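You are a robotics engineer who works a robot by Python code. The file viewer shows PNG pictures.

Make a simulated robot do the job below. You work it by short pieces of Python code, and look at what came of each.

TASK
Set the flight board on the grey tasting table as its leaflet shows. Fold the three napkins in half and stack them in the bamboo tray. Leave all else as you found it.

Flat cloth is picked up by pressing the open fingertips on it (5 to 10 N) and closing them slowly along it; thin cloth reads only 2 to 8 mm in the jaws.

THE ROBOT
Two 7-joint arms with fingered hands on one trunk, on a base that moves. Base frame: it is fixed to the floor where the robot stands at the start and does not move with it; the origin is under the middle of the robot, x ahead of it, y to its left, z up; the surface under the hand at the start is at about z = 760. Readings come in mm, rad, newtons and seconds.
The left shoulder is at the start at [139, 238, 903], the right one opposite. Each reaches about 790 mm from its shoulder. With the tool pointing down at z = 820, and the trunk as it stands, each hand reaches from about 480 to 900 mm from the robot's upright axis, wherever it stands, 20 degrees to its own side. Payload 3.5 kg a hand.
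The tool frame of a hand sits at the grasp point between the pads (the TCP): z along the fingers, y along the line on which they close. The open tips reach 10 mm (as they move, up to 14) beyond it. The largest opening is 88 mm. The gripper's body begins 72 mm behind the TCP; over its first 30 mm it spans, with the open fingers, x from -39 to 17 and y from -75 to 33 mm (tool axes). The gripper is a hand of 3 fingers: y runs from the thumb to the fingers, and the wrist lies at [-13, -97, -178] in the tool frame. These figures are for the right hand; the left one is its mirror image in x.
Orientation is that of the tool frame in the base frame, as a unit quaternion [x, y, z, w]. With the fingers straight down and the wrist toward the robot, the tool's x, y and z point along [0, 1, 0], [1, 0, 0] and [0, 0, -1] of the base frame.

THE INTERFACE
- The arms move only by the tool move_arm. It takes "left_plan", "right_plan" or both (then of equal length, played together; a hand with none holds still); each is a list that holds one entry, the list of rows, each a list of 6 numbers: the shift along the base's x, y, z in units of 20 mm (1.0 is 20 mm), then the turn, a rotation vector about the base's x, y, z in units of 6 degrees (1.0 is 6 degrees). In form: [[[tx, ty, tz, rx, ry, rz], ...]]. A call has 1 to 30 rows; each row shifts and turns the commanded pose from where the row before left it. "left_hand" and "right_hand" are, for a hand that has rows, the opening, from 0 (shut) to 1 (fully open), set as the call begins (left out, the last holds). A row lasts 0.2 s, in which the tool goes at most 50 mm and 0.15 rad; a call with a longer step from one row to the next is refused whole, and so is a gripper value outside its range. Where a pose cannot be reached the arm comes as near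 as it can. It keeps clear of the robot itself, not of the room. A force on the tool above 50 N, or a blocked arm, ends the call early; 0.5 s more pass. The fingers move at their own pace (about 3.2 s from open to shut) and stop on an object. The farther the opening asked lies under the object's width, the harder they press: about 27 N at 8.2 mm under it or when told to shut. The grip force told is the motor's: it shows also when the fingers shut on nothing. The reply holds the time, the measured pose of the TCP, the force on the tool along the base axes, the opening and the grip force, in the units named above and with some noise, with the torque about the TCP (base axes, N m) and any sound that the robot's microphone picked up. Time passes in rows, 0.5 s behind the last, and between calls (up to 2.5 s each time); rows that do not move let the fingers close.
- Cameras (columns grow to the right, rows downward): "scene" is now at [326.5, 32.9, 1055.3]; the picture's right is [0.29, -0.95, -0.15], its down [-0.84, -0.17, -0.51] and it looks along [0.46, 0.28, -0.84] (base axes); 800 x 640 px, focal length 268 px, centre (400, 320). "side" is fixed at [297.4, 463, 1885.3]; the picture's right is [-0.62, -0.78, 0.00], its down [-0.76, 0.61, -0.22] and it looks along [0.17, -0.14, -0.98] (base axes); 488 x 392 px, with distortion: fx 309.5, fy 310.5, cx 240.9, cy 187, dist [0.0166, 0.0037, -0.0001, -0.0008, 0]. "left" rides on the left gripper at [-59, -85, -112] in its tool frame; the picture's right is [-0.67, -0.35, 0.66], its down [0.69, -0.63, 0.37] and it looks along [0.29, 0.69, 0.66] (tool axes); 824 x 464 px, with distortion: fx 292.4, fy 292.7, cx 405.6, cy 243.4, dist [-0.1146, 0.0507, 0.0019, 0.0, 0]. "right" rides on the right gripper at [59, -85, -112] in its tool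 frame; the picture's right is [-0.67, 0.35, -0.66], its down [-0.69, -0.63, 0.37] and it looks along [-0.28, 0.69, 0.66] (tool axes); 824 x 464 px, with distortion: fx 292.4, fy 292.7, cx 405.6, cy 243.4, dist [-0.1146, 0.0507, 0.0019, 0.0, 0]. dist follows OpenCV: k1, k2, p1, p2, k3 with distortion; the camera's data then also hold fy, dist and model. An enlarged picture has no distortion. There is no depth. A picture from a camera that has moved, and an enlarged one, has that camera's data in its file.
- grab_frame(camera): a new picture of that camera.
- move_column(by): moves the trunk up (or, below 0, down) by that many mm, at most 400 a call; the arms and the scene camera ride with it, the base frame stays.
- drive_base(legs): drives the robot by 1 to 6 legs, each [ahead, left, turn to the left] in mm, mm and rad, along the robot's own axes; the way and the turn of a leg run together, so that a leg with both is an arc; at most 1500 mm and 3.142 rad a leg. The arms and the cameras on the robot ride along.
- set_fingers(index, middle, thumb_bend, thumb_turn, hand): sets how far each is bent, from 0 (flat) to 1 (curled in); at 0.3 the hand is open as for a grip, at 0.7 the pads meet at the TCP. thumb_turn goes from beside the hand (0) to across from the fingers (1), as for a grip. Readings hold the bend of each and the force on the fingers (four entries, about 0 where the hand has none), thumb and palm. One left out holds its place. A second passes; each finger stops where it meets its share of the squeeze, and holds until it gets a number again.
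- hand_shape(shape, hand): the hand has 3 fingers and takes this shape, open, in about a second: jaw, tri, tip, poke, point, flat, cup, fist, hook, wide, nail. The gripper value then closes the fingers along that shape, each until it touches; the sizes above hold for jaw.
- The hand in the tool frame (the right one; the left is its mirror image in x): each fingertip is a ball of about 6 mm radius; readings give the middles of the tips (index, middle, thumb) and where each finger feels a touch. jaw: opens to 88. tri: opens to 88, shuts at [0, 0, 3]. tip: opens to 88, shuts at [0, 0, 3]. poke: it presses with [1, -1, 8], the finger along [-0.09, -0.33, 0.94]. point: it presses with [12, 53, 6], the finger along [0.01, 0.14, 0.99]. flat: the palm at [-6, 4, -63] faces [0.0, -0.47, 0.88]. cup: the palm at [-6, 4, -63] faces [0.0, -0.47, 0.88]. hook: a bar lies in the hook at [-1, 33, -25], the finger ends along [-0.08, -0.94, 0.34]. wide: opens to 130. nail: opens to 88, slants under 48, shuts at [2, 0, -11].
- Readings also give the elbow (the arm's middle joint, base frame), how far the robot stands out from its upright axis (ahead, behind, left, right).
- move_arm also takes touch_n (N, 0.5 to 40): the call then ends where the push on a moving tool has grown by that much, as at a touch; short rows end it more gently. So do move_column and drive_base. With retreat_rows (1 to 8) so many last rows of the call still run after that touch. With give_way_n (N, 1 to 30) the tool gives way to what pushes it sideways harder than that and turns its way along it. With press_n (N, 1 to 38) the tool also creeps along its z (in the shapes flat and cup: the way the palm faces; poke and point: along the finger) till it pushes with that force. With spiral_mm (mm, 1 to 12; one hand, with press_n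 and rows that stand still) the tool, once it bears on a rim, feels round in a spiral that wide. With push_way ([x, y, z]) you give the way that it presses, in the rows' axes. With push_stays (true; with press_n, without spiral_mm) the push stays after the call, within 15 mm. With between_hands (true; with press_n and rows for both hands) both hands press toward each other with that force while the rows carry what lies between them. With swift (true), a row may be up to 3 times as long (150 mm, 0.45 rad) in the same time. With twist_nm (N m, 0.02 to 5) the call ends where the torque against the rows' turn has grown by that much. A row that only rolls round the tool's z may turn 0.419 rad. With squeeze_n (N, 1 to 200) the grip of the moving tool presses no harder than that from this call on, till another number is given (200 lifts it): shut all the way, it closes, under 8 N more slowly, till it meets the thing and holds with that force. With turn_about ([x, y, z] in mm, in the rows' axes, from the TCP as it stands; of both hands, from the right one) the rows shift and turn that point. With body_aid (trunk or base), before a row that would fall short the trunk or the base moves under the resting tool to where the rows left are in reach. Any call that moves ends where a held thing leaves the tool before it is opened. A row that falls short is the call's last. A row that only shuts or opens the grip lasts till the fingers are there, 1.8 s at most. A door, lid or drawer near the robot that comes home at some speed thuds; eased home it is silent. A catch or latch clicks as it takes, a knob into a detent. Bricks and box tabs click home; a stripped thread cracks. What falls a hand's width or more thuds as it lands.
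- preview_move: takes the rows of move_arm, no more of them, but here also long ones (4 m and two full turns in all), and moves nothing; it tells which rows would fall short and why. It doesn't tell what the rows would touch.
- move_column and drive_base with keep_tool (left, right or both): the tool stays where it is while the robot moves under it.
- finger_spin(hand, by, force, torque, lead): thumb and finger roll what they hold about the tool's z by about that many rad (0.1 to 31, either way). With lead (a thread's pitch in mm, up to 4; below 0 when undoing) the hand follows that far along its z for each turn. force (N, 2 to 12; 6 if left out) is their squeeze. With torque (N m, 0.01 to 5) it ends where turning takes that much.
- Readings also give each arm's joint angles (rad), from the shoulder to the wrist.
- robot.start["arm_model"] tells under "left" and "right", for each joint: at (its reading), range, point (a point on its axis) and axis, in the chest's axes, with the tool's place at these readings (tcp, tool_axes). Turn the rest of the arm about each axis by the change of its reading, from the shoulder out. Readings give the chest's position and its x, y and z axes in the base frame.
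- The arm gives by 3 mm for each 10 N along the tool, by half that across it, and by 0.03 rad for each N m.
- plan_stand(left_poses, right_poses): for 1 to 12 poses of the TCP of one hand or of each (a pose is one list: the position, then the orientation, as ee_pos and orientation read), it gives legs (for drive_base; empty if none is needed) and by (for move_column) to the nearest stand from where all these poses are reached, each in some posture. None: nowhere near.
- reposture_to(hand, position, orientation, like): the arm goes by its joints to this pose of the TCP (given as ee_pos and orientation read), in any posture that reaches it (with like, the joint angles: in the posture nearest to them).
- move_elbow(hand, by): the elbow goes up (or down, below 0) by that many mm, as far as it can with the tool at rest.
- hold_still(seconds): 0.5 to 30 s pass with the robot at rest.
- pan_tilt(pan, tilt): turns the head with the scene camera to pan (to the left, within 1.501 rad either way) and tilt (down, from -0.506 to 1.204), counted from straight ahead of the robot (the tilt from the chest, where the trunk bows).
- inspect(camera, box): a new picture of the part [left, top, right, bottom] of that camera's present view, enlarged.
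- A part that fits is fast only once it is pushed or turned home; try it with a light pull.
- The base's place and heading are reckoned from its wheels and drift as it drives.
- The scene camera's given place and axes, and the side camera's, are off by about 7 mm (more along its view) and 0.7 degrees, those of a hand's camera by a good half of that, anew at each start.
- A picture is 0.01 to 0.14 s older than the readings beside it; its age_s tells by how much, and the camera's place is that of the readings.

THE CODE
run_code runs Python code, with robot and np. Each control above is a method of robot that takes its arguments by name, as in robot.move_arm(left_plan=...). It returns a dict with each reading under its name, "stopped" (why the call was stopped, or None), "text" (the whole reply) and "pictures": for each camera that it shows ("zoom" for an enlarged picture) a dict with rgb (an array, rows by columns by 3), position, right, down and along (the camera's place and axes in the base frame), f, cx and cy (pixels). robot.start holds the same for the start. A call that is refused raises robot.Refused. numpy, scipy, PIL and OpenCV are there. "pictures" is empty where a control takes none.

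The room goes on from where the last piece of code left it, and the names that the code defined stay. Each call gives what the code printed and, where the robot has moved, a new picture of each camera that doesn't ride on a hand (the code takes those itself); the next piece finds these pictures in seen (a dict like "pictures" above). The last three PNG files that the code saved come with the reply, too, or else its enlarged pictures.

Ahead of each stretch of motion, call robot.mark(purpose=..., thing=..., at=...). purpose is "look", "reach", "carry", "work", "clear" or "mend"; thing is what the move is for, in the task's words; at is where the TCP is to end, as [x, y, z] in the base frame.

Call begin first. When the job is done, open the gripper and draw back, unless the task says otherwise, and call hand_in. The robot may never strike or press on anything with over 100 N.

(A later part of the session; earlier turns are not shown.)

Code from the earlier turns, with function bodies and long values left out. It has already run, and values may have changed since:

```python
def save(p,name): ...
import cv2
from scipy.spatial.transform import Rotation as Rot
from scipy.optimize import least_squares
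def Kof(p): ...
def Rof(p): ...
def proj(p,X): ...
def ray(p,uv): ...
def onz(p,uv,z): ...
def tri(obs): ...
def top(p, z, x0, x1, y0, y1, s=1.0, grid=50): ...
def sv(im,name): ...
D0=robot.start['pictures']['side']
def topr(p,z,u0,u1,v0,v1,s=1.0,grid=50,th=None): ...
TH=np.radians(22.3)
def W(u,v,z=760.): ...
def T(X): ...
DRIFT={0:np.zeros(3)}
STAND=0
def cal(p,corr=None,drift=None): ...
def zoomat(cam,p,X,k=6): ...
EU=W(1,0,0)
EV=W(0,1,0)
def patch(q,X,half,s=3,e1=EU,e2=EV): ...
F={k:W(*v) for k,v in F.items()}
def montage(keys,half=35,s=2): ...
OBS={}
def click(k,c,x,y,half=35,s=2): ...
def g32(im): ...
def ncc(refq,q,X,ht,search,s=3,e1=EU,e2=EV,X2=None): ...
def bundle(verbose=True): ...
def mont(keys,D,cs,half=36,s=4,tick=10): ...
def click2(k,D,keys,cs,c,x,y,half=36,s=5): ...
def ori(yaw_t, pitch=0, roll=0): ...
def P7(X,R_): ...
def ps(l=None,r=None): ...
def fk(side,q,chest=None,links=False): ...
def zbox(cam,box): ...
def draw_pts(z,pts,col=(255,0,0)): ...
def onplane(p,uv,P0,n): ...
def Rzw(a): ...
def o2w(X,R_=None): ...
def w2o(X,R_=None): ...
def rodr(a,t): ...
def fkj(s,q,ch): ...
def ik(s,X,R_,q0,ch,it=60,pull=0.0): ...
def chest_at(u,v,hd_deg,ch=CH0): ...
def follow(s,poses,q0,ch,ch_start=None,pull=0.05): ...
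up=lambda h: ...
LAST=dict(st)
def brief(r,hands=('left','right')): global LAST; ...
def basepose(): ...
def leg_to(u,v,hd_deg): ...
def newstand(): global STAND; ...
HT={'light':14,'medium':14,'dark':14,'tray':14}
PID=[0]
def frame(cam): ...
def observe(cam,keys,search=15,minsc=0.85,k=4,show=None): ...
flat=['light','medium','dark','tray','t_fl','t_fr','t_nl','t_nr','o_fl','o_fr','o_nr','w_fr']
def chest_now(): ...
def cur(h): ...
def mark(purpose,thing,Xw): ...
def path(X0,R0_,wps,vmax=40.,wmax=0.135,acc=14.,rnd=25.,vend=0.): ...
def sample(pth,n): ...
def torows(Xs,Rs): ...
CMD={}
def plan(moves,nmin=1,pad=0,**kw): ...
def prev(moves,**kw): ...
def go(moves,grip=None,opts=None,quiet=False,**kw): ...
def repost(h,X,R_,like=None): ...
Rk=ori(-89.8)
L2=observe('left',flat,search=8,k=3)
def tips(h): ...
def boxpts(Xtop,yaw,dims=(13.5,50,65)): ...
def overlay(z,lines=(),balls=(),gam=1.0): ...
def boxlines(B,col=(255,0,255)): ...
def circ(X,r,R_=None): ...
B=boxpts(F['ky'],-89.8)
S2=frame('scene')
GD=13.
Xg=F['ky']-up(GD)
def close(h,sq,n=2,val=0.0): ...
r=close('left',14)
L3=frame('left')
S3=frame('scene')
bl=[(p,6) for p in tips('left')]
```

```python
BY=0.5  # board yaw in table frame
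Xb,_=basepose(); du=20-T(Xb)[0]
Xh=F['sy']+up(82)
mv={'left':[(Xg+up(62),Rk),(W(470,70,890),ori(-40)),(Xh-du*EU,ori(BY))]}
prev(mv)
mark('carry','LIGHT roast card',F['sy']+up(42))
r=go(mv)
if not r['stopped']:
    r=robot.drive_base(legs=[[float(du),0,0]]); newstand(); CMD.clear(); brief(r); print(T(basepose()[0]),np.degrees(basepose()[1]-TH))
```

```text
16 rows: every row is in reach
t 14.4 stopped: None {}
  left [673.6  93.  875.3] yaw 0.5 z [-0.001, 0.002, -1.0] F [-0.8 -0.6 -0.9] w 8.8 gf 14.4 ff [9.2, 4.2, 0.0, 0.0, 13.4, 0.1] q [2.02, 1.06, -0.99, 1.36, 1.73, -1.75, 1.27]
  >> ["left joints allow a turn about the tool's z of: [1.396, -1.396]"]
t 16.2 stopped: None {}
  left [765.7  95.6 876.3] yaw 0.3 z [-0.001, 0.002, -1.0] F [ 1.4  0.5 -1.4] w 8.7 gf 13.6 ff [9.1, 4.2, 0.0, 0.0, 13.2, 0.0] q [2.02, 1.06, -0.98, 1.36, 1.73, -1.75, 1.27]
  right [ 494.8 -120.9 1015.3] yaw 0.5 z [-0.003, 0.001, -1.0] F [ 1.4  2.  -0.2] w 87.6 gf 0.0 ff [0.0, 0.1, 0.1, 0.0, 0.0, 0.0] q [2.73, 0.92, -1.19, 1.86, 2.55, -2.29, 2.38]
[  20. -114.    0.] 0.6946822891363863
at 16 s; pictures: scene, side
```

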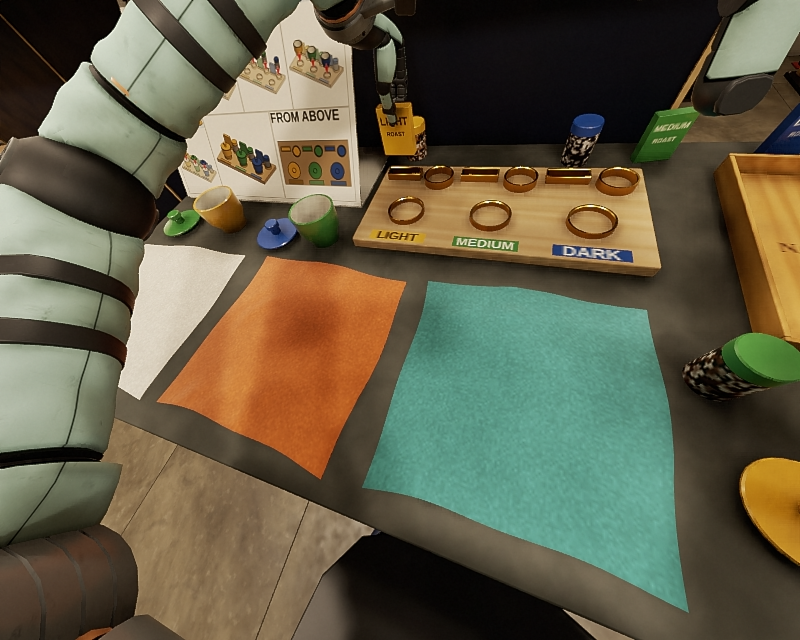

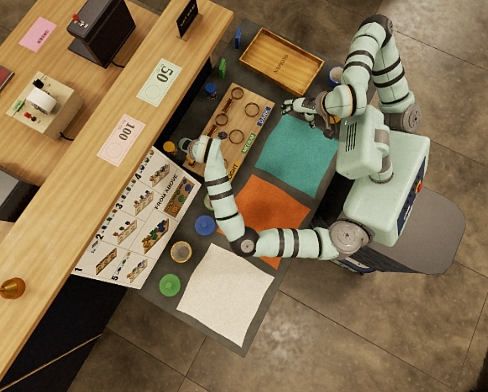

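```python
HT.update({k:26 for k in ['ry','rg','rb']}); HT.update({k:29 for k in ['cy','cg','cb']})
S4=observe('scene',flat); L4=observe('left',flat,k=2.5); R4=observe('right',flat)
bundle()
for k in ['sy','ry']: print(k,T(F[k]))
def slotlines(k,col=(0,255,255)): 
    B_=boxpts(F[k],BY,(21,57,10.5)); B2=boxpts(F[k],BY,(16,52,0)); return [(B_[[0,1,2,3,0]],col),(B2[[0,1,2,3,0]],col)]
def cardpts(X,R_,dims=(50,13.5,65)):   # X: top centre; R_: axes as tool (x width,y thick,z down)
    return np.array([X+R_.apply([a*dims[0]/2,b*dims[1]/2,c*dims[2]]) for c in(0,1) for a,b in((1,1),(1,-1),(-1,-1),(-1,1))])
X,R_=cur('left'); print(T(X))
Bc=cardpts(X+R_.apply([0,-2.5,-GD]),R_)
zs=zoomat('scene',S4,X-up(35),6); zl=zoomat('left',L4,X-up(35),1.8); zD=zoomat('side',D0,X-up(35),6)
sv(overlay(zs,boxlines(Bc)+slotlines('sy'),(),0.8),'a.png'); sv(overlay(zl,boxlines(Bc)+slotlines('sy')+[(circ(F['ry'],23.5),(0,255,255))],(),0.8),'b.png')
sv(cv2.resize(overlay(zD,boxlines(Bc)+slotlines('sy'),(),0.8),None,fx=2,fy=2),'c.png')
```

```text
scene light 0.98 [-0.3, 1.1]; medium 0.98 [-0.2, 1.0]; dark 0.99 [-0.1, 0.9]; t_fl 0.98 [-0.2, 1.0]; t_fr 1.00 [-0.2, 0.9]; t_nl 0.98 [-0.3, 0.8]; t_nr 0.99 [-0.1, 0.7]; o_fl 1.00 [-0.4, 1.4]; o_fr 1.00 [-0.3, 1.0]; o_nr 0.99 [-0.5, 0.9]; w_fr 1.00 [-0.6, 1.4]
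left 
right light 0.98 [-0.3, 1.3]; medium 0.97 [-0.1, 1.2]; dark 0.98 [-0.1, 1.1]; tray 0.34 [0.1, 0.8] X; t_fl 0.97 [-0.3, 1.2]; t_fr 0.87 [-0.4, 8.5]; o_fr 0.99 [-0.3, 1.3]
side [0.14, 0.11, -0.16] [ 5.6 -0.7  2.4]
scene [0.32, 0.44, 0.01] [-1.5  3.8  0.2]
left [0.01, -0.1, -0.14] [ 0.1 -2.5  4.2]
right [-0.08, -0.18, 0.25] [ 0.8  0.2 -2.5]
stand 1 [1.2 0.6] -0.21
stand 2 [1.5 0.1] -0.28
rms 0.55 [('t_fr', 'right7', np.float64(6.1))]
sy [765.9  93.3 793.3]
ry [756.7  32.4 794.4]
[766.2  94.2 876.3]
at 16 s; pictures: a.png, b.png, c.png
```

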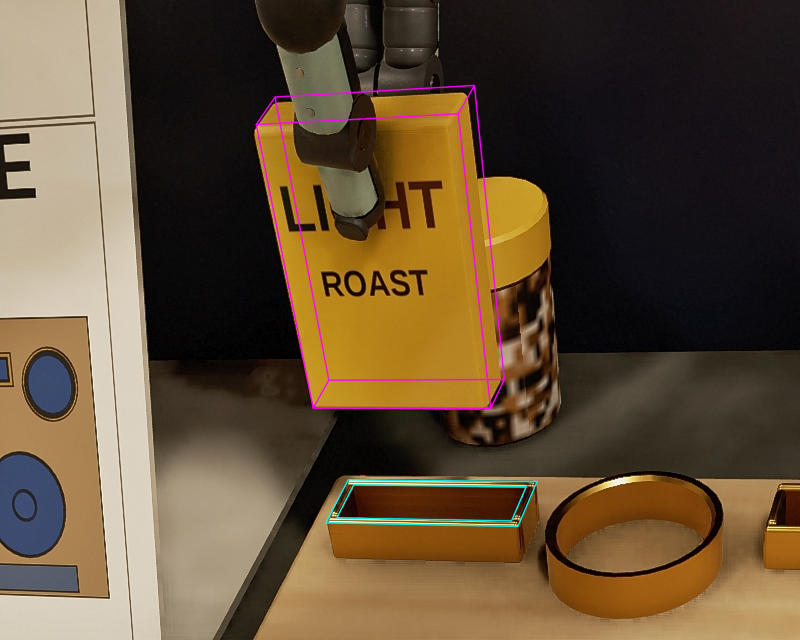

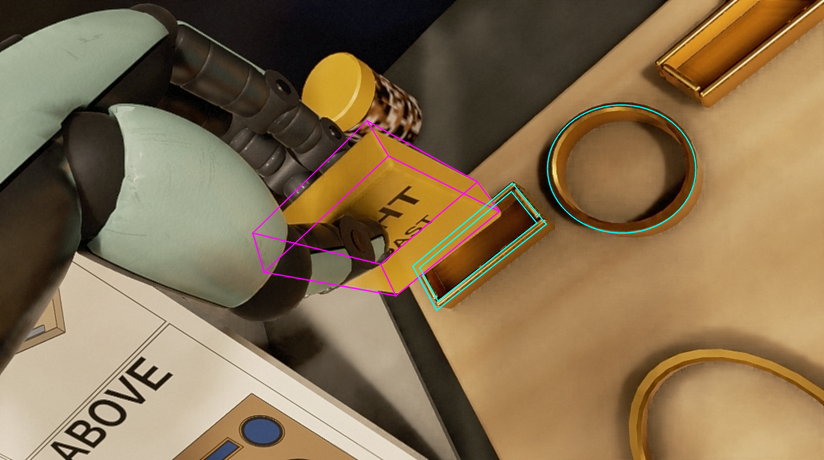

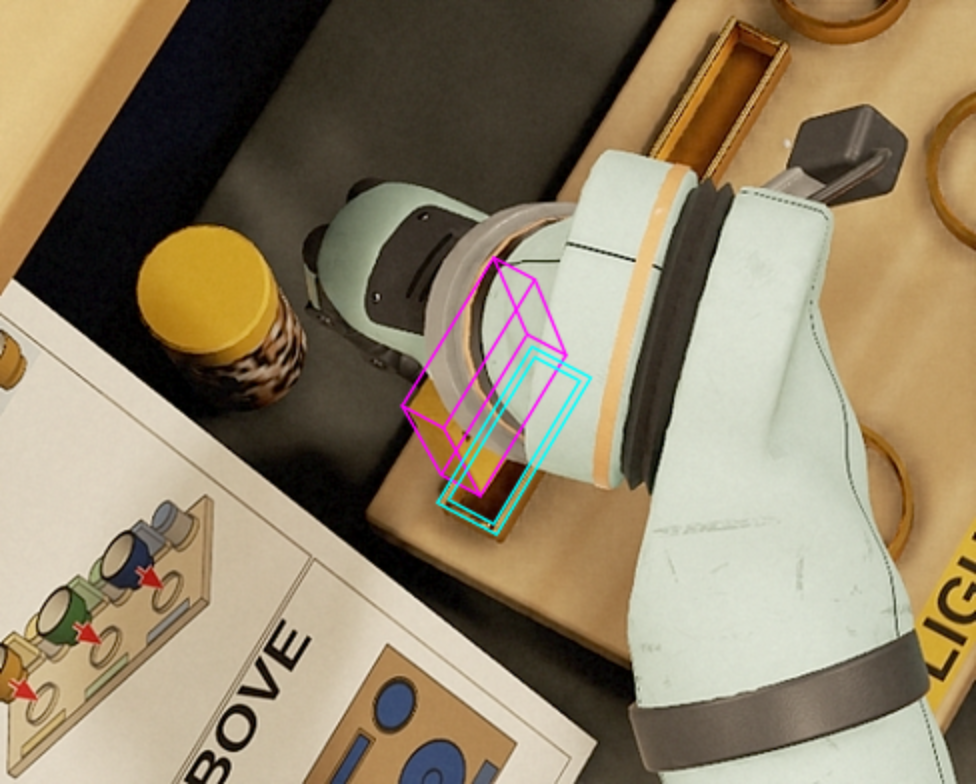

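```python
del OBS['t_fr','right7']
def shape_lines(k):
    c=(0,255,255)
    if k[0]=='s': return [(boxpts(F[k],BY,(21,57,0))[[0,1,2,3,0]],c)]
    if k[0]=='r': return [(circ(F[k],23.5),c)]
    if k[0]=='c': return [(circ(F[k],28),c)]
    if k[0]=='j': return [(circ(F[k],19.5),c)]
    if k[0]=='u': return [(circ(F[k],35),c)]
    if k[0]=='l': return [(circ(F[k],10.5),c)]
    return []
VIEW=[]
def views(items,half=36,s=5,name='a.png',ncol=4):
    # items: (key, cam, frame, zoom factor)
    global VIEW; VIEW=[]; ims=[]
    for k,cam,p,kz in items:
        z=zoomat(cam,p,F[k],kz)
        if z is None: print('not seen',k,cam); continue
        im=patch(cal(z),F[k],half,s)
        for L,c in shape_lines(k):
            d=T(L-F[k]); u=np.c_[half*s-d[:,1]*s,half*s-d[:,0]*s]
            for a in u[::2] if len(u)>6 else u: cv2.circle(im,(int(a[0]*16),int(a[1]*16)),20,c,-1,cv2.LINE_AA,4)
        cv2.drawMarker(im,(half*s,half*s),(255,0,0),0,10,1); cv2.putText(im,f'{len(ims)} {k} {cam}',(2,12),0,0.45,(255,255,255),1)
        ims.append(im); VIEW.append((k,z,F[k].copy(),half,s,ncol,cal(z)))
    while len(ims)%ncol and len(ims)>ncol: ims.append(ims[0]*0)
    sv(np.vstack([np.hstack(ims[i:i+ncol]) for i in range(0,len(ims),ncol)]),name)
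def vclick(i,x,y):
    k,z,X,half,s,ncol,q=VIEW[i]; n=2*half*s+1; PID[0]+=1
    P=X-(y-(i//ncol)*n-half*s)/s*EU-(x-(i%ncol)*n-half*s)/s*EV
    OBS[k,f"{z['cam']}{PID[0]}"]=(z,proj(q,P)); return T(P-X)[:2]
views([(k,'left',L4,3) for k in['sy','ry','sg','cy']]+[(k,'scene',S4,6) for k in['sy','ry','sg','cy']])
zl2=zoomat('left',L4,X-up(25)-3*EU,3); save(zl2,'b.png')
```

```text
at 16 s; pictures: a.png, b.png
```

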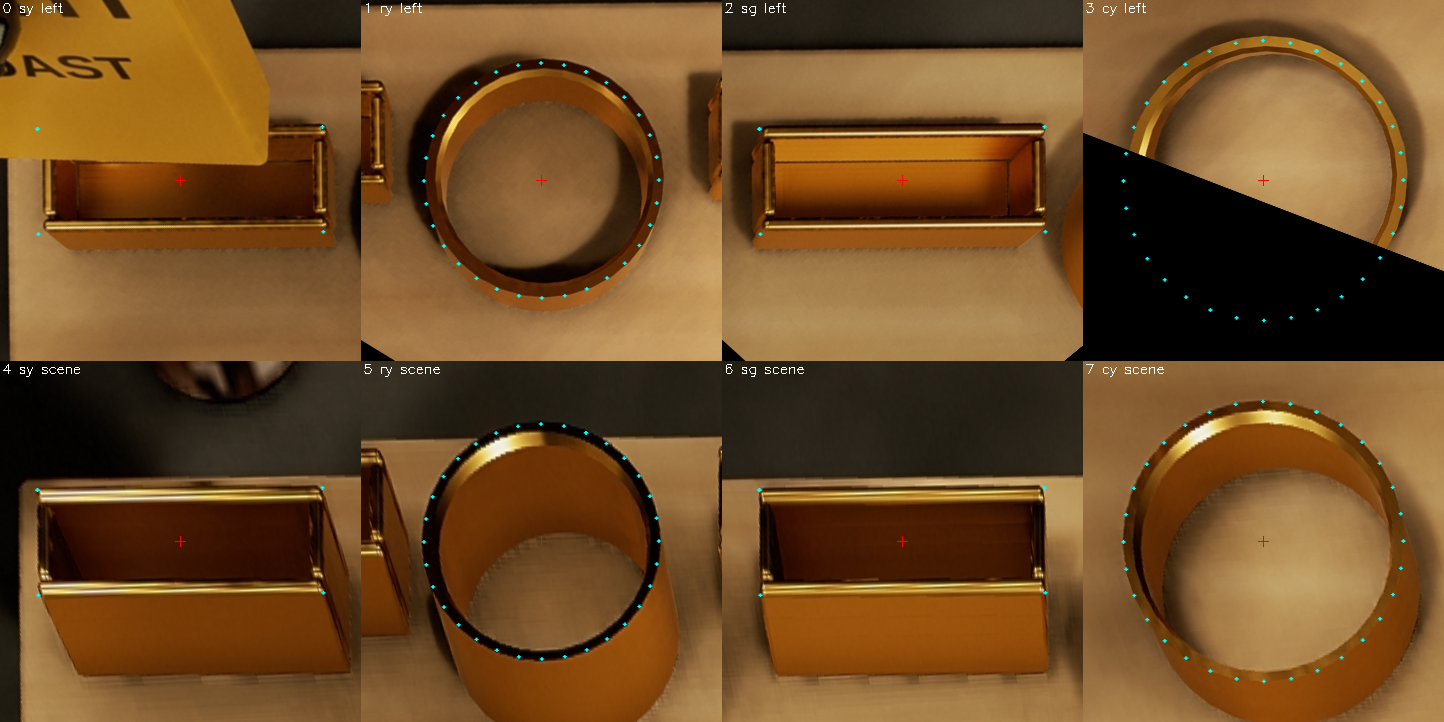

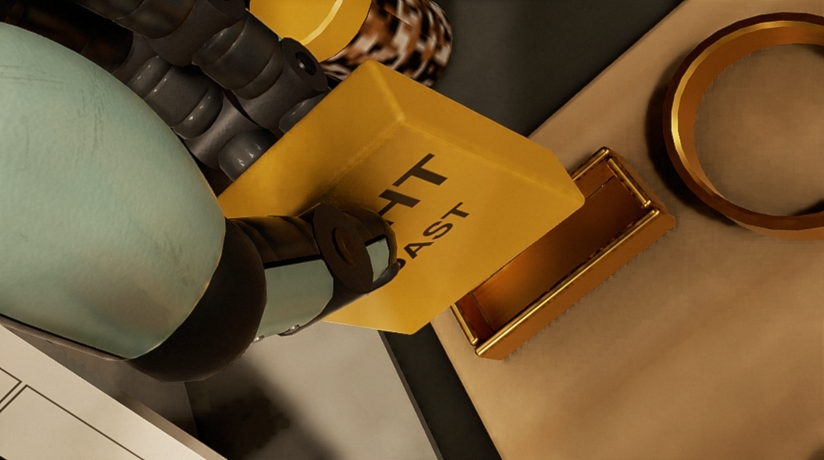

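```python
for i,xy in enumerate([(186,178),(544,178),(904,177),(1267,177),(181,542),(542,542),(903,541),(1264,541)]): vclick(i,*xy)
bundle()
for k in ['sy','ry','sg','sb','cy','kb','t_fl','ky']: print(k,T(F[k]))
def fitcard(h,obs,dims=(50,13.5,65),free=False):
    X,R_=cur(h)
    def res(x):
        d=x[6:9] if free else dims
        Bc=cardpts(X+R_.apply(x[:3]),R_*Rot.from_rotvec(x[3:6]/100),d); out=[]
        for z,dct in obs:
            q=cal(z)
            for i,uv in dct.items():
                r_=ray(q,uv)[0]; v=Bc[i]-q['position']; out.append((v-r_*(v@r_))/(0.3 if z['cam']==h else 0.5))
        if free: out.append((x[6:9]-dims)/1.0)
        return np.concatenate(out)
    s=least_squares(res,np.r_[0,-2,-GD,0,0,0,dims] if free else np.r_[0,-2,-GD,0,0,0.])
    x=s.x; d=x[6:9] if free else dims; Rr=Rot.from_rotvec(x[3:6]/100); bot=x[:3]+Rr.apply([0,0,d[2]])
    print('top',x[:3],'rot deg',np.degrees(x[3:6]/100),'bottom',bot,'dims',np.array(d),'rms',np.sqrt((s.fun**2).mean()).round(2))
    return bot,Rr
ob=[(zl2,{3:(370,57),2:(403,118),7:(552,150),6:(586,200),5:(411,335)}),(zs,{1:(254,128),2:(452,119),3:(468,92),5:(313,409),6:(487,408),7:(502,382)})]
bot,Rr=fitcard('left',ob); bot,Rr=fitcard('left',ob,free=True); fitcard('left',ob[:1])
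X,R_=cur('left'); print('card bottom',T(X+R_.apply(bot)),'slot',T(F['sy']))
```

```text
side [0.13, 0.11, -0.17] [ 5.5 -0.8  0.7]
scene [0.33, 0.42, 0.0] [-1.   3.9  0.1]
left [-0.0, -0.14, -0.14] [-0.2 -2.4  4.3]
right [-0.13, -0.19, 0.2] [ 1.   1.  -1.9]
stand 1 [0.9 0.5] -0.21
stand 2 [1.4 0.1] -0.26
rms 0.21 []
sy [766.7  93.  792.5]
ry [757.5  32.  793.7]
sg [767.9 -31.8 792.5]
sb [ 768.9 -156.5  792.5]
cy [675.1  64.1 789.8]
kb [ 872.1 -425.8  826.5]
t_fl [564.4   2.3 762.8]
ky [341.8  29.4 826.6]
top [  0.   -4.5 -12.7] rot deg [-1.4 -0.5  2.2] bottom [-0.5 -2.9 52.3] dims [50.  13.5 65. ] rms 0.65
top [ -0.3  -4.9 -12.8] rot deg [-1.4 -0.4  1.7] bottom [-0.7 -3.3 51.9] dims [49.4 12.8 64.8] rms 0.35
top [  1.   -2.9 -10.2] rot deg [-0.9 -0.6  2. ] bottom [ 0.3 -1.8 54.8] dims [50.  13.5 65. ] rms 0.38
card bottom [762.7  93.8 824.4] slot [766.7  93.  792.5]
at 16 s; pictures: none, as the robot has not moved
```

```python
bot=np.array([-0.5,-3.1,52.]); Rr=Rot.from_rotvec(np.radians([-1.2,-0.5,2.0]))
Rt=ori(BY)*Rr.inv(); Xs=F['sy']-Rt.apply(bot)
r=go({'left':[(Xs+up(12),Rt),(Xs+up(3.5),Rt)]},vmax=10,acc=5,rnd=6)
def cardcheck(h,k,bot,Rr,dims=(49.6,13,65)):
    X,R_=cur(h); Rc=R_*Rr; Xb=X+R_.apply(bot); Bc=cardpts(Xb-Rc.apply([0,0,dims[2]]),Rc,dims); print('bottom-slot',T(Xb-F[k]))
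    global zs,zl
    zs=zoomat('scene',frame('scene'),F[k]+up(10),6); zl=zoomat(h,frame(h),F[k]+up(5),3.5)
    a=overlay(zs,boxlines(Bc)+slotlines(k),(),0.8); u=proj(cal(zs),F[k]+up(10)).astype(int); x0=np.clip(u[0]-200,0,400); y0=np.clip(u[1]-160,0,320)
    sv(cv2.resize(a[y0:y0+320,x0:x0+400],None,fx=2,fy=2,interpolation=cv2.INTER_CUBIC),'a.png'); sv(overlay(zl,boxlines(Bc)+slotlines(k),(),0.8),'b.png')
cardcheck('left','sy',bot,Rr)
```

```text
t 17.4 stopped: None {}
  left [771.9  93.7 847.1] yaw 2.6 z [-0.015, 0.004, -1.0] F [ 0.  -0.2  0.6] w 8.7 gf 14.0 ff [9.1, 4.2, 0.1, 0.0, 13.2, 0.1] q [1.98, 1.04, -1.0, 1.36, 1.68, -1.73, 1.31]
  >> ["left joints allow a turn about the tool's z of: [1.396, -1.396]"]
bottom-slot [1.3 0.4 2.6]
at 17 s; pictures: scene, side, a.png, b.png
```

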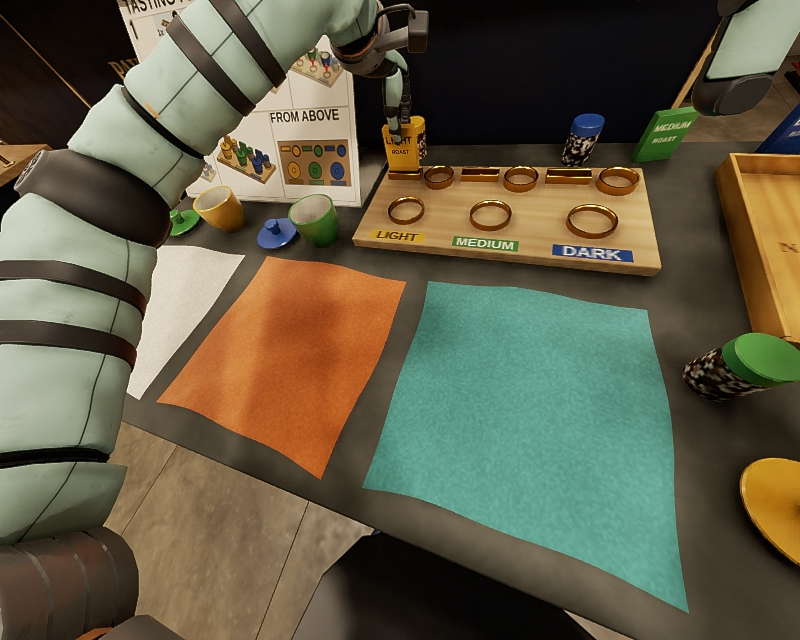

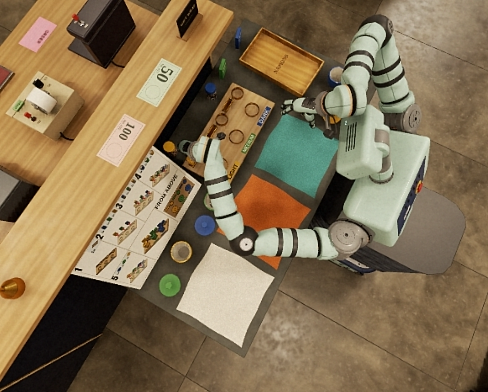

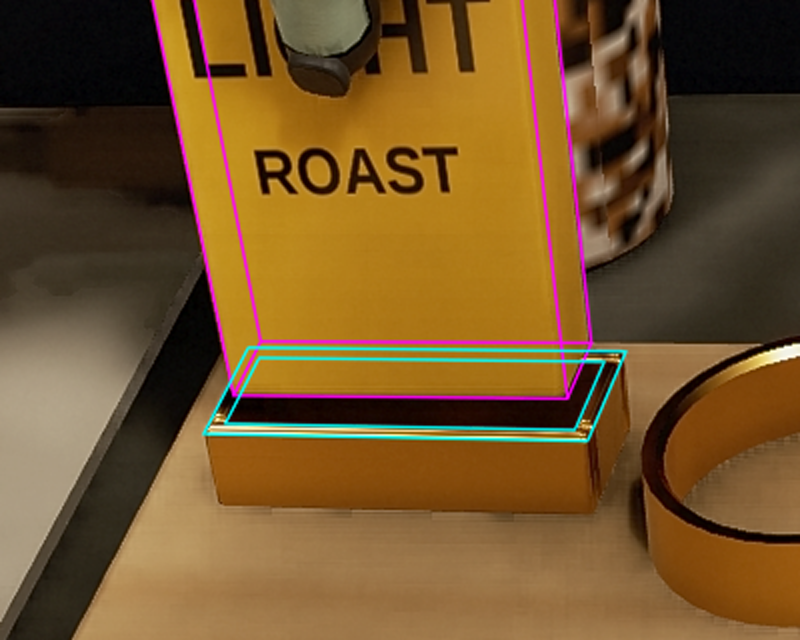

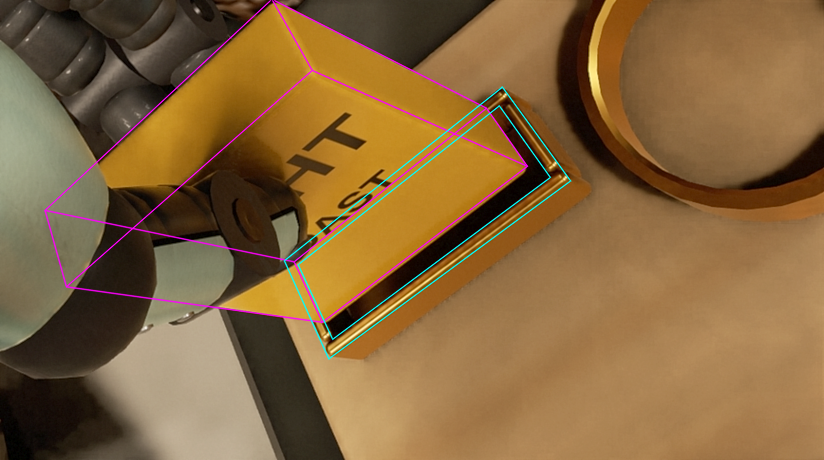

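```python
def rowsT(h,steps,grip=None,**opts):
    # steps: list of (du,dv,dz) in table frame
    Rz=Rzw(TH-DRIFT[STAND][2]); rows=[list(Rz.apply(np.array(s,float))/20)+[0,0,0] for s in steps]
    a={h+'_plan':[rows]}
    if grip is not None: a[h+'_hand']=float(grip)
    r=robot.move_arm(**a,**opts); CMD[h]=None; brief(r,(h,))
    extra=[l for l in r['text'].split('\n') if not l.startswith(('left_','right_','time','trunk tr','robot x','stands out','chest ','head pan','left joints','right joints'))]
    if extra: print('  >>',extra)
    return r
r=rowsT('left',[(-1.3,-0.4,-0.5)]+[(0,0,-2)]*6+[(0,0,-1)]*3,touch_n=5)
cardcheck('left','sy',bot,Rr)
```

```text
t 19.0 stopped: stopped in row 6 (left hand): the force on the tool changed by as much as was asked; the commanded pose now lies on the row's line, as far along as the tool got {}
  left [770.5  92.7 844.7] yaw 2.6 z [-0.015, 0.004, -1.0] F [1.2 0.9 2. ] w 9.0 gf 13.8 ff [9.7, 4.6, 0.1, 0.0, 14.0, 0.0] q [1.98, 1.04, -1.0, 1.37, 1.68, -1.72, 1.31]
  >> ["stopped in row 6 (left hand): the force on the tool changed by as much as was asked; the commanded pose now lies on the row's line, as far along as the tool got"]
bottom-slot [-0.1 -0.7  0.2]
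at 19 s; pictures: scene, side, a.png, b.png
```

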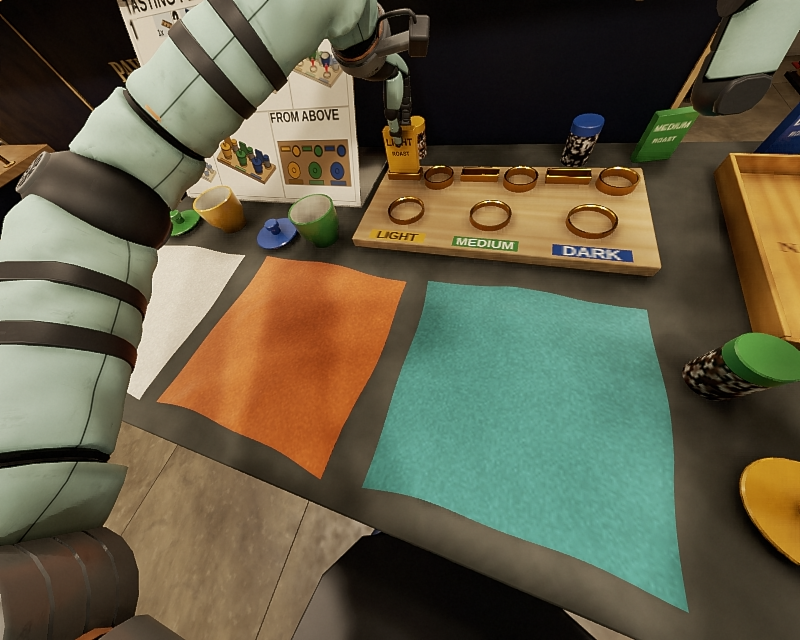

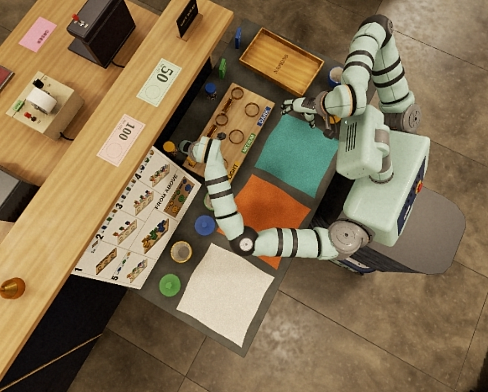

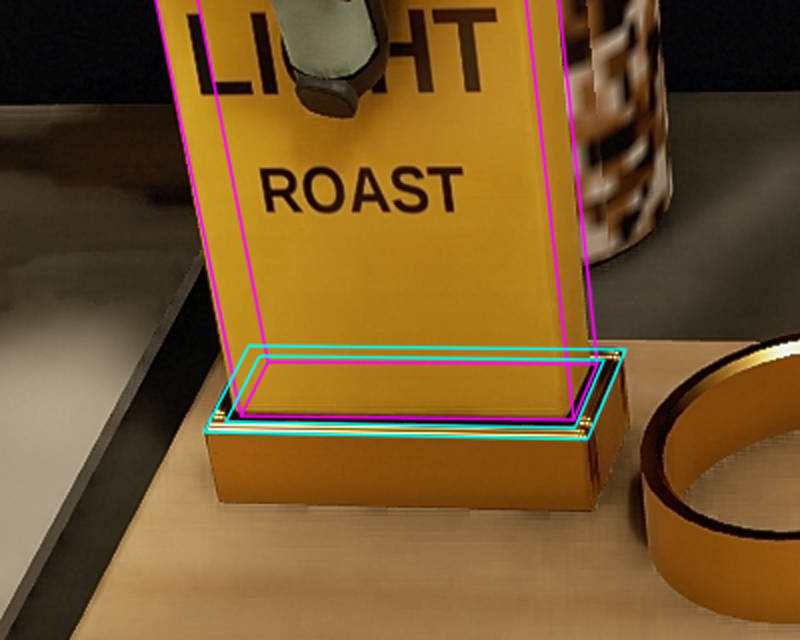

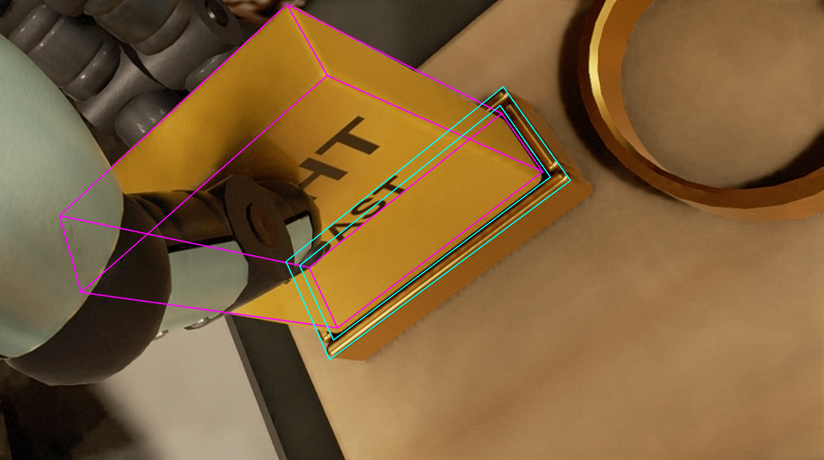

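```python
Lf=frame('left'); Sf=frame('scene')
za=zoomat('left',Lf,F['sy']-20*EV,6); zb=zoomat('left',Lf,F['sy']+22*EV-5*EU,6)
sv(np.vstack([overlay(za,gam=0.7),overlay(zb,gam=0.7)]),'a.png')
zD=zoomat('side',D0,F['sy']+25*EV,6); u=proj(cal(zD),F['sy']+20*EV).astype(int)
sv(cv2.resize(overlay(zD,gam=0.7)[u[1]-70:u[1]+70,u[0]-70:u[0]+70],None,fx=5,fy=5,interpolation=cv2.INTER_CUBIC),'b.png')
print(LAST['left_ft_torque'],LAST['left_touch'])
```

```text
[-0.15, -0.04, -0.04] [[-5.2, 3.4, 3.5], [9.9, 5.4, 2.9], [0.7, -10.2, 2.2]]
at 19 s; pictures: a.png, b.png
```

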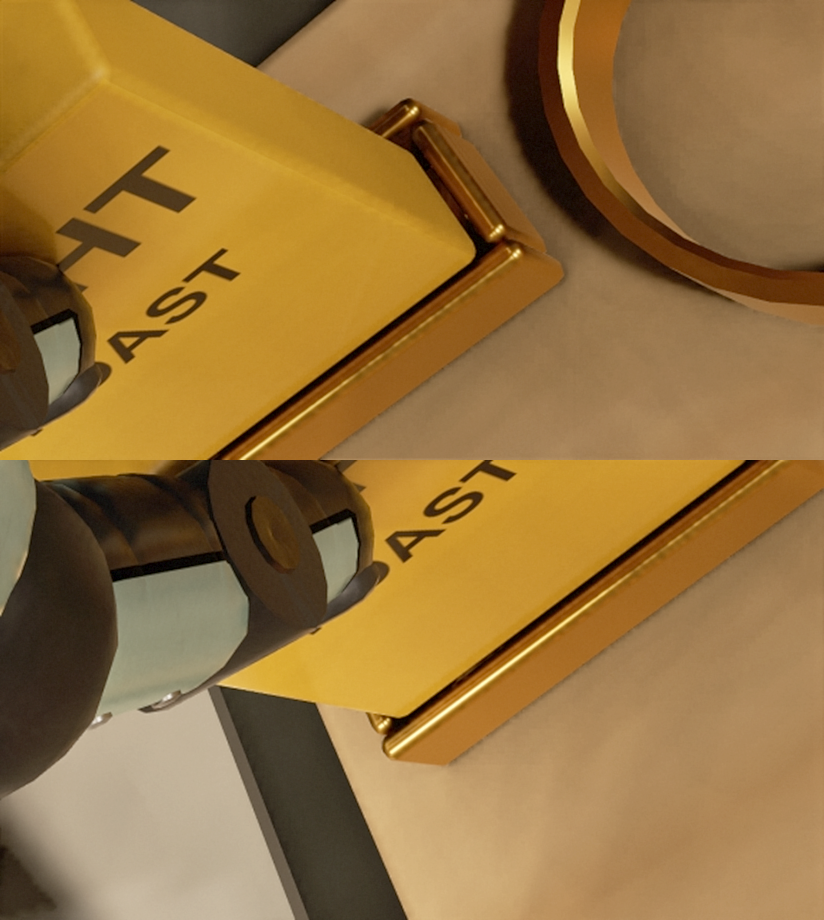

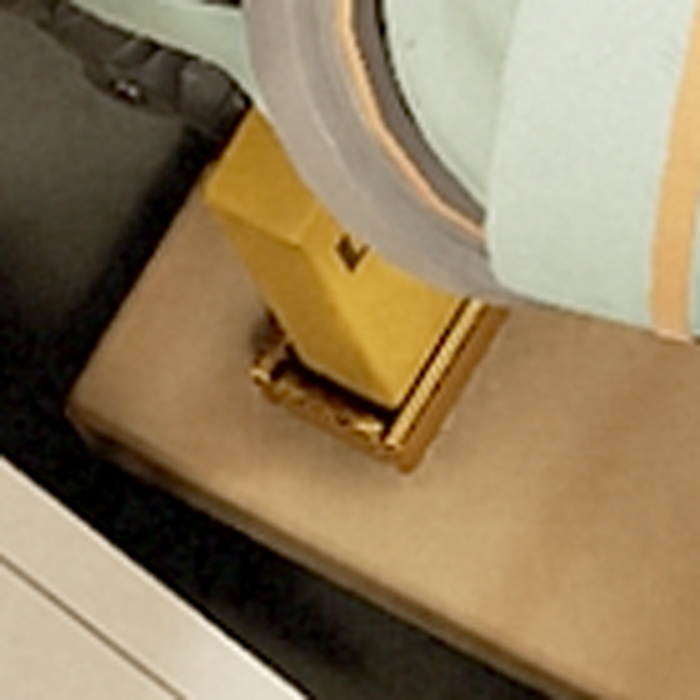

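```python
mark('work','LIGHT roast card',F['sy']+up(42))
r=rowsT('left',[(0,0,-1.5)]*9,touch_n=8)
cardcheck('left','sy',bot,Rr)
```

```text
t 20.6 stopped: stopped in row 5 (left hand): the force on the tool changed by as much as was asked; the commanded pose now lies on the row's line, as far along as the tool got {}
  left [770.4  92.7 844.2] yaw 2.6 z [-0.013, 0.005, -1.0] F [0.6 0.6 2.8] w 9.1 gf 15.0 ff [10.3, 4.5, 0.1, 0.1, 14.2, 0.0] q [1.97, 1.04, -1.0, 1.37, 1.68, -1.72, 1.31]
  >> ["stopped in row 5 (left hand): the force on the tool changed by as much as was asked; the commanded pose now lies on the row's line, as far along as the tool got"]
bottom-slot [-0.1 -0.6 -0.3]
at 21 s; pictures: scene, side, a.png, b.png
```

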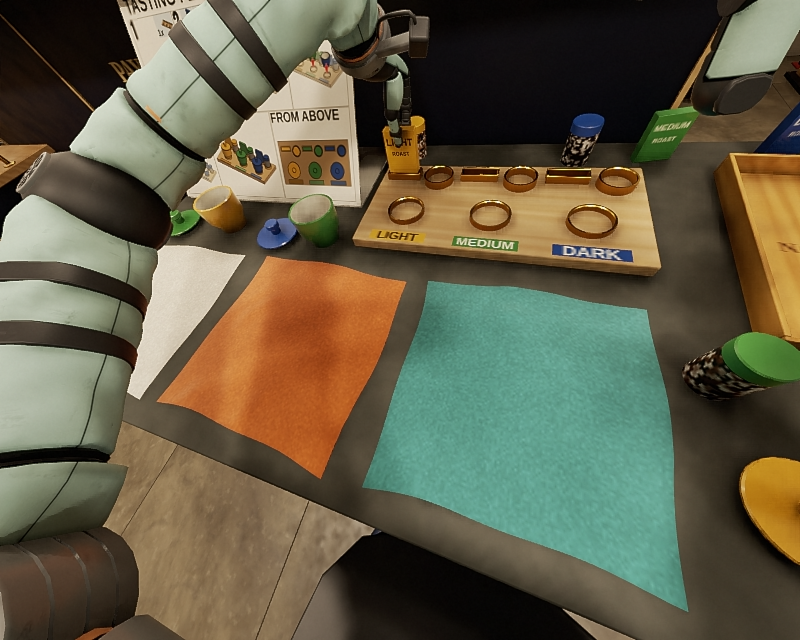

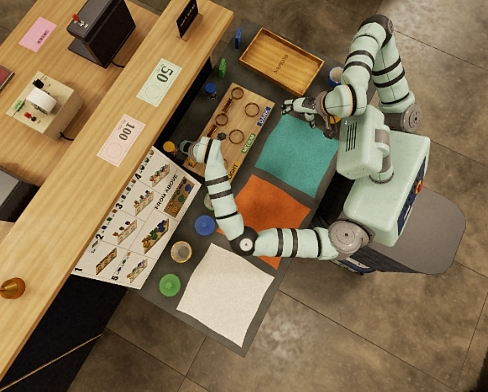

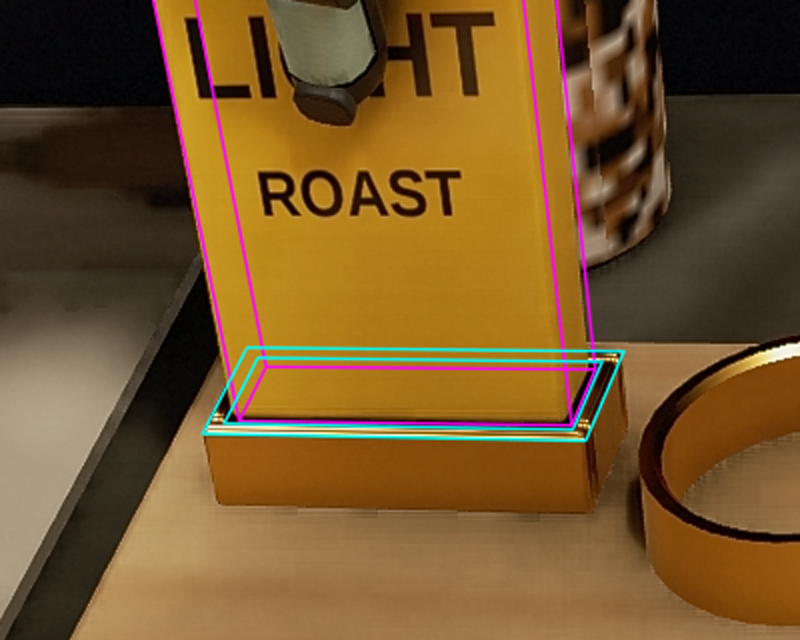

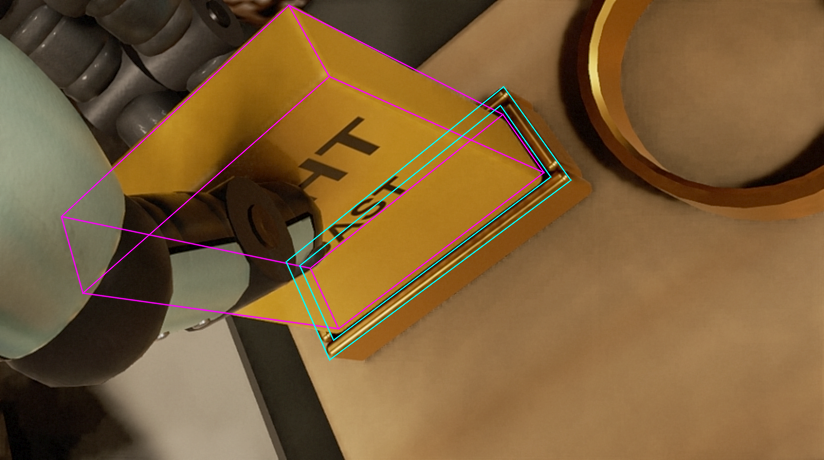

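```python
r=rowsT('left',[(-0.1,-0.5,1.5),(-0.2,-0.7,0)]+[(0,0,-1.5)]*10,touch_n=7)
cardcheck('left','sy',bot,Rr)
```

```text
t 22.2 stopped: stopped in row 6 (left hand): the force on the tool changed by as much as was asked; the commanded pose now lies on the row's line, as far along as the tool got {}
  left [770.6  91.9 844.4] yaw 2.6 z [-0.015, 0.004, -1.0] F [0.6 0.5 0.4] w 9.2 gf 14.1 ff [10.0, 4.5, 0.1, 0.1, 14.4, 0.0] q [1.98, 1.04, -1.0, 1.37, 1.68, -1.73, 1.32]
  >> ["stopped in row 6 (left hand): the force on the tool changed by as much as was asked; the commanded pose now lies on the row's line, as far along as the tool got"]
bottom-slot [-0.  -1.5 -0.1]
at 22 s; pictures: scene, side, a.png, b.png
```

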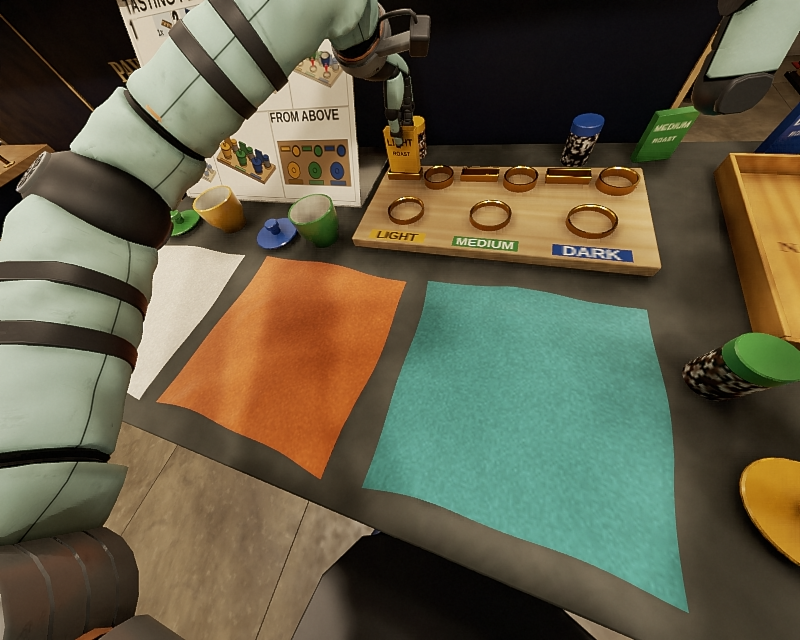

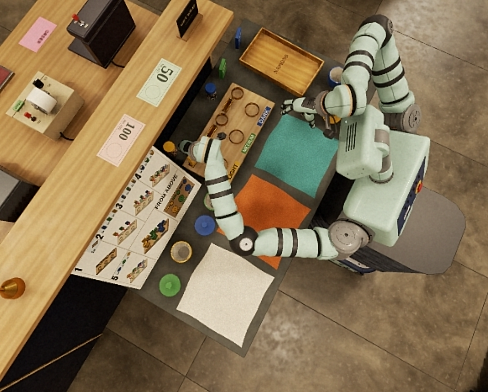

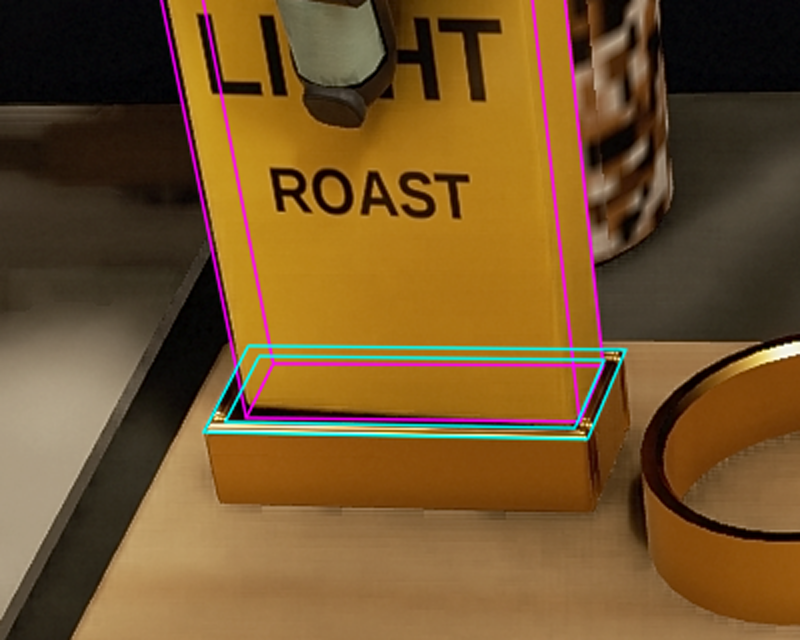

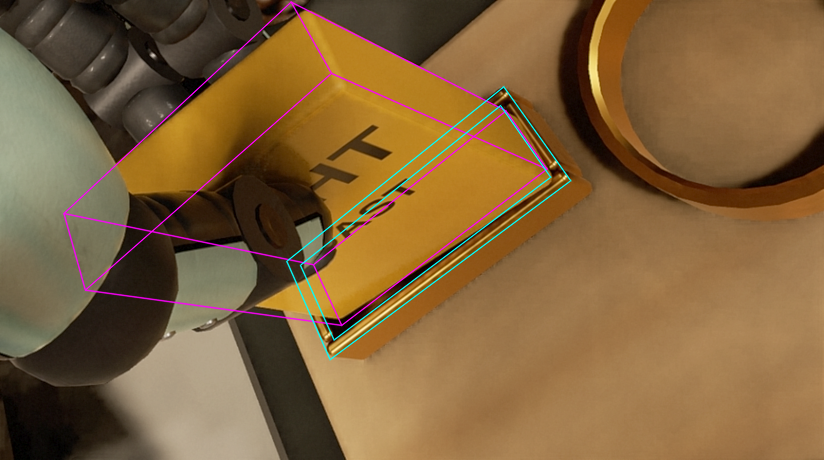

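```python
X,R_=cur('left')
Lf=frame('left'); Sf=frame('scene')
zl2=zoomat('left',Lf,X-up(22)-4*EU,3.6); sv(cv2.resize(overlay(zl2,gam=0.75),None,fx=1.5,fy=1.5,interpolation=cv2.INTER_CUBIC),'a.png')
zs=zoomat('scene',Sf,X-up(25),6); sv(cv2.resize(overlay(zs,gam=0.75)[120:540,200:600],None,fx=2.5,fy=2.5,interpolation=cv2.INTER_CUBIC),'b.png')
zD=zoomat('side',D0,F['sy']+25*EV,6); uD=proj(cal(zD),F['sy']+20*EV).astype(int)
sv(cv2.resize(overlay(zD,gam=0.7)[uD[1]-70:uD[1]+70,uD[0]-70:uD[0]+70],None,fx=5,fy=5,interpolation=cv2.INTER_CUBIC),'c.png')
print(LAST['left_fingertips'],LAST['left_touch'])
```

```text
[[-7.9, 5.9, 2.3], [9.8, 8.2, 3.6], [0.0, -14.9, 2.2]] [[-7.8, 1.8, 3.1], [8.9, 3.5, 2.4], [-1.3, -11.0, 2.5]]
at 22 s; pictures: a.png, b.png, c.png
```

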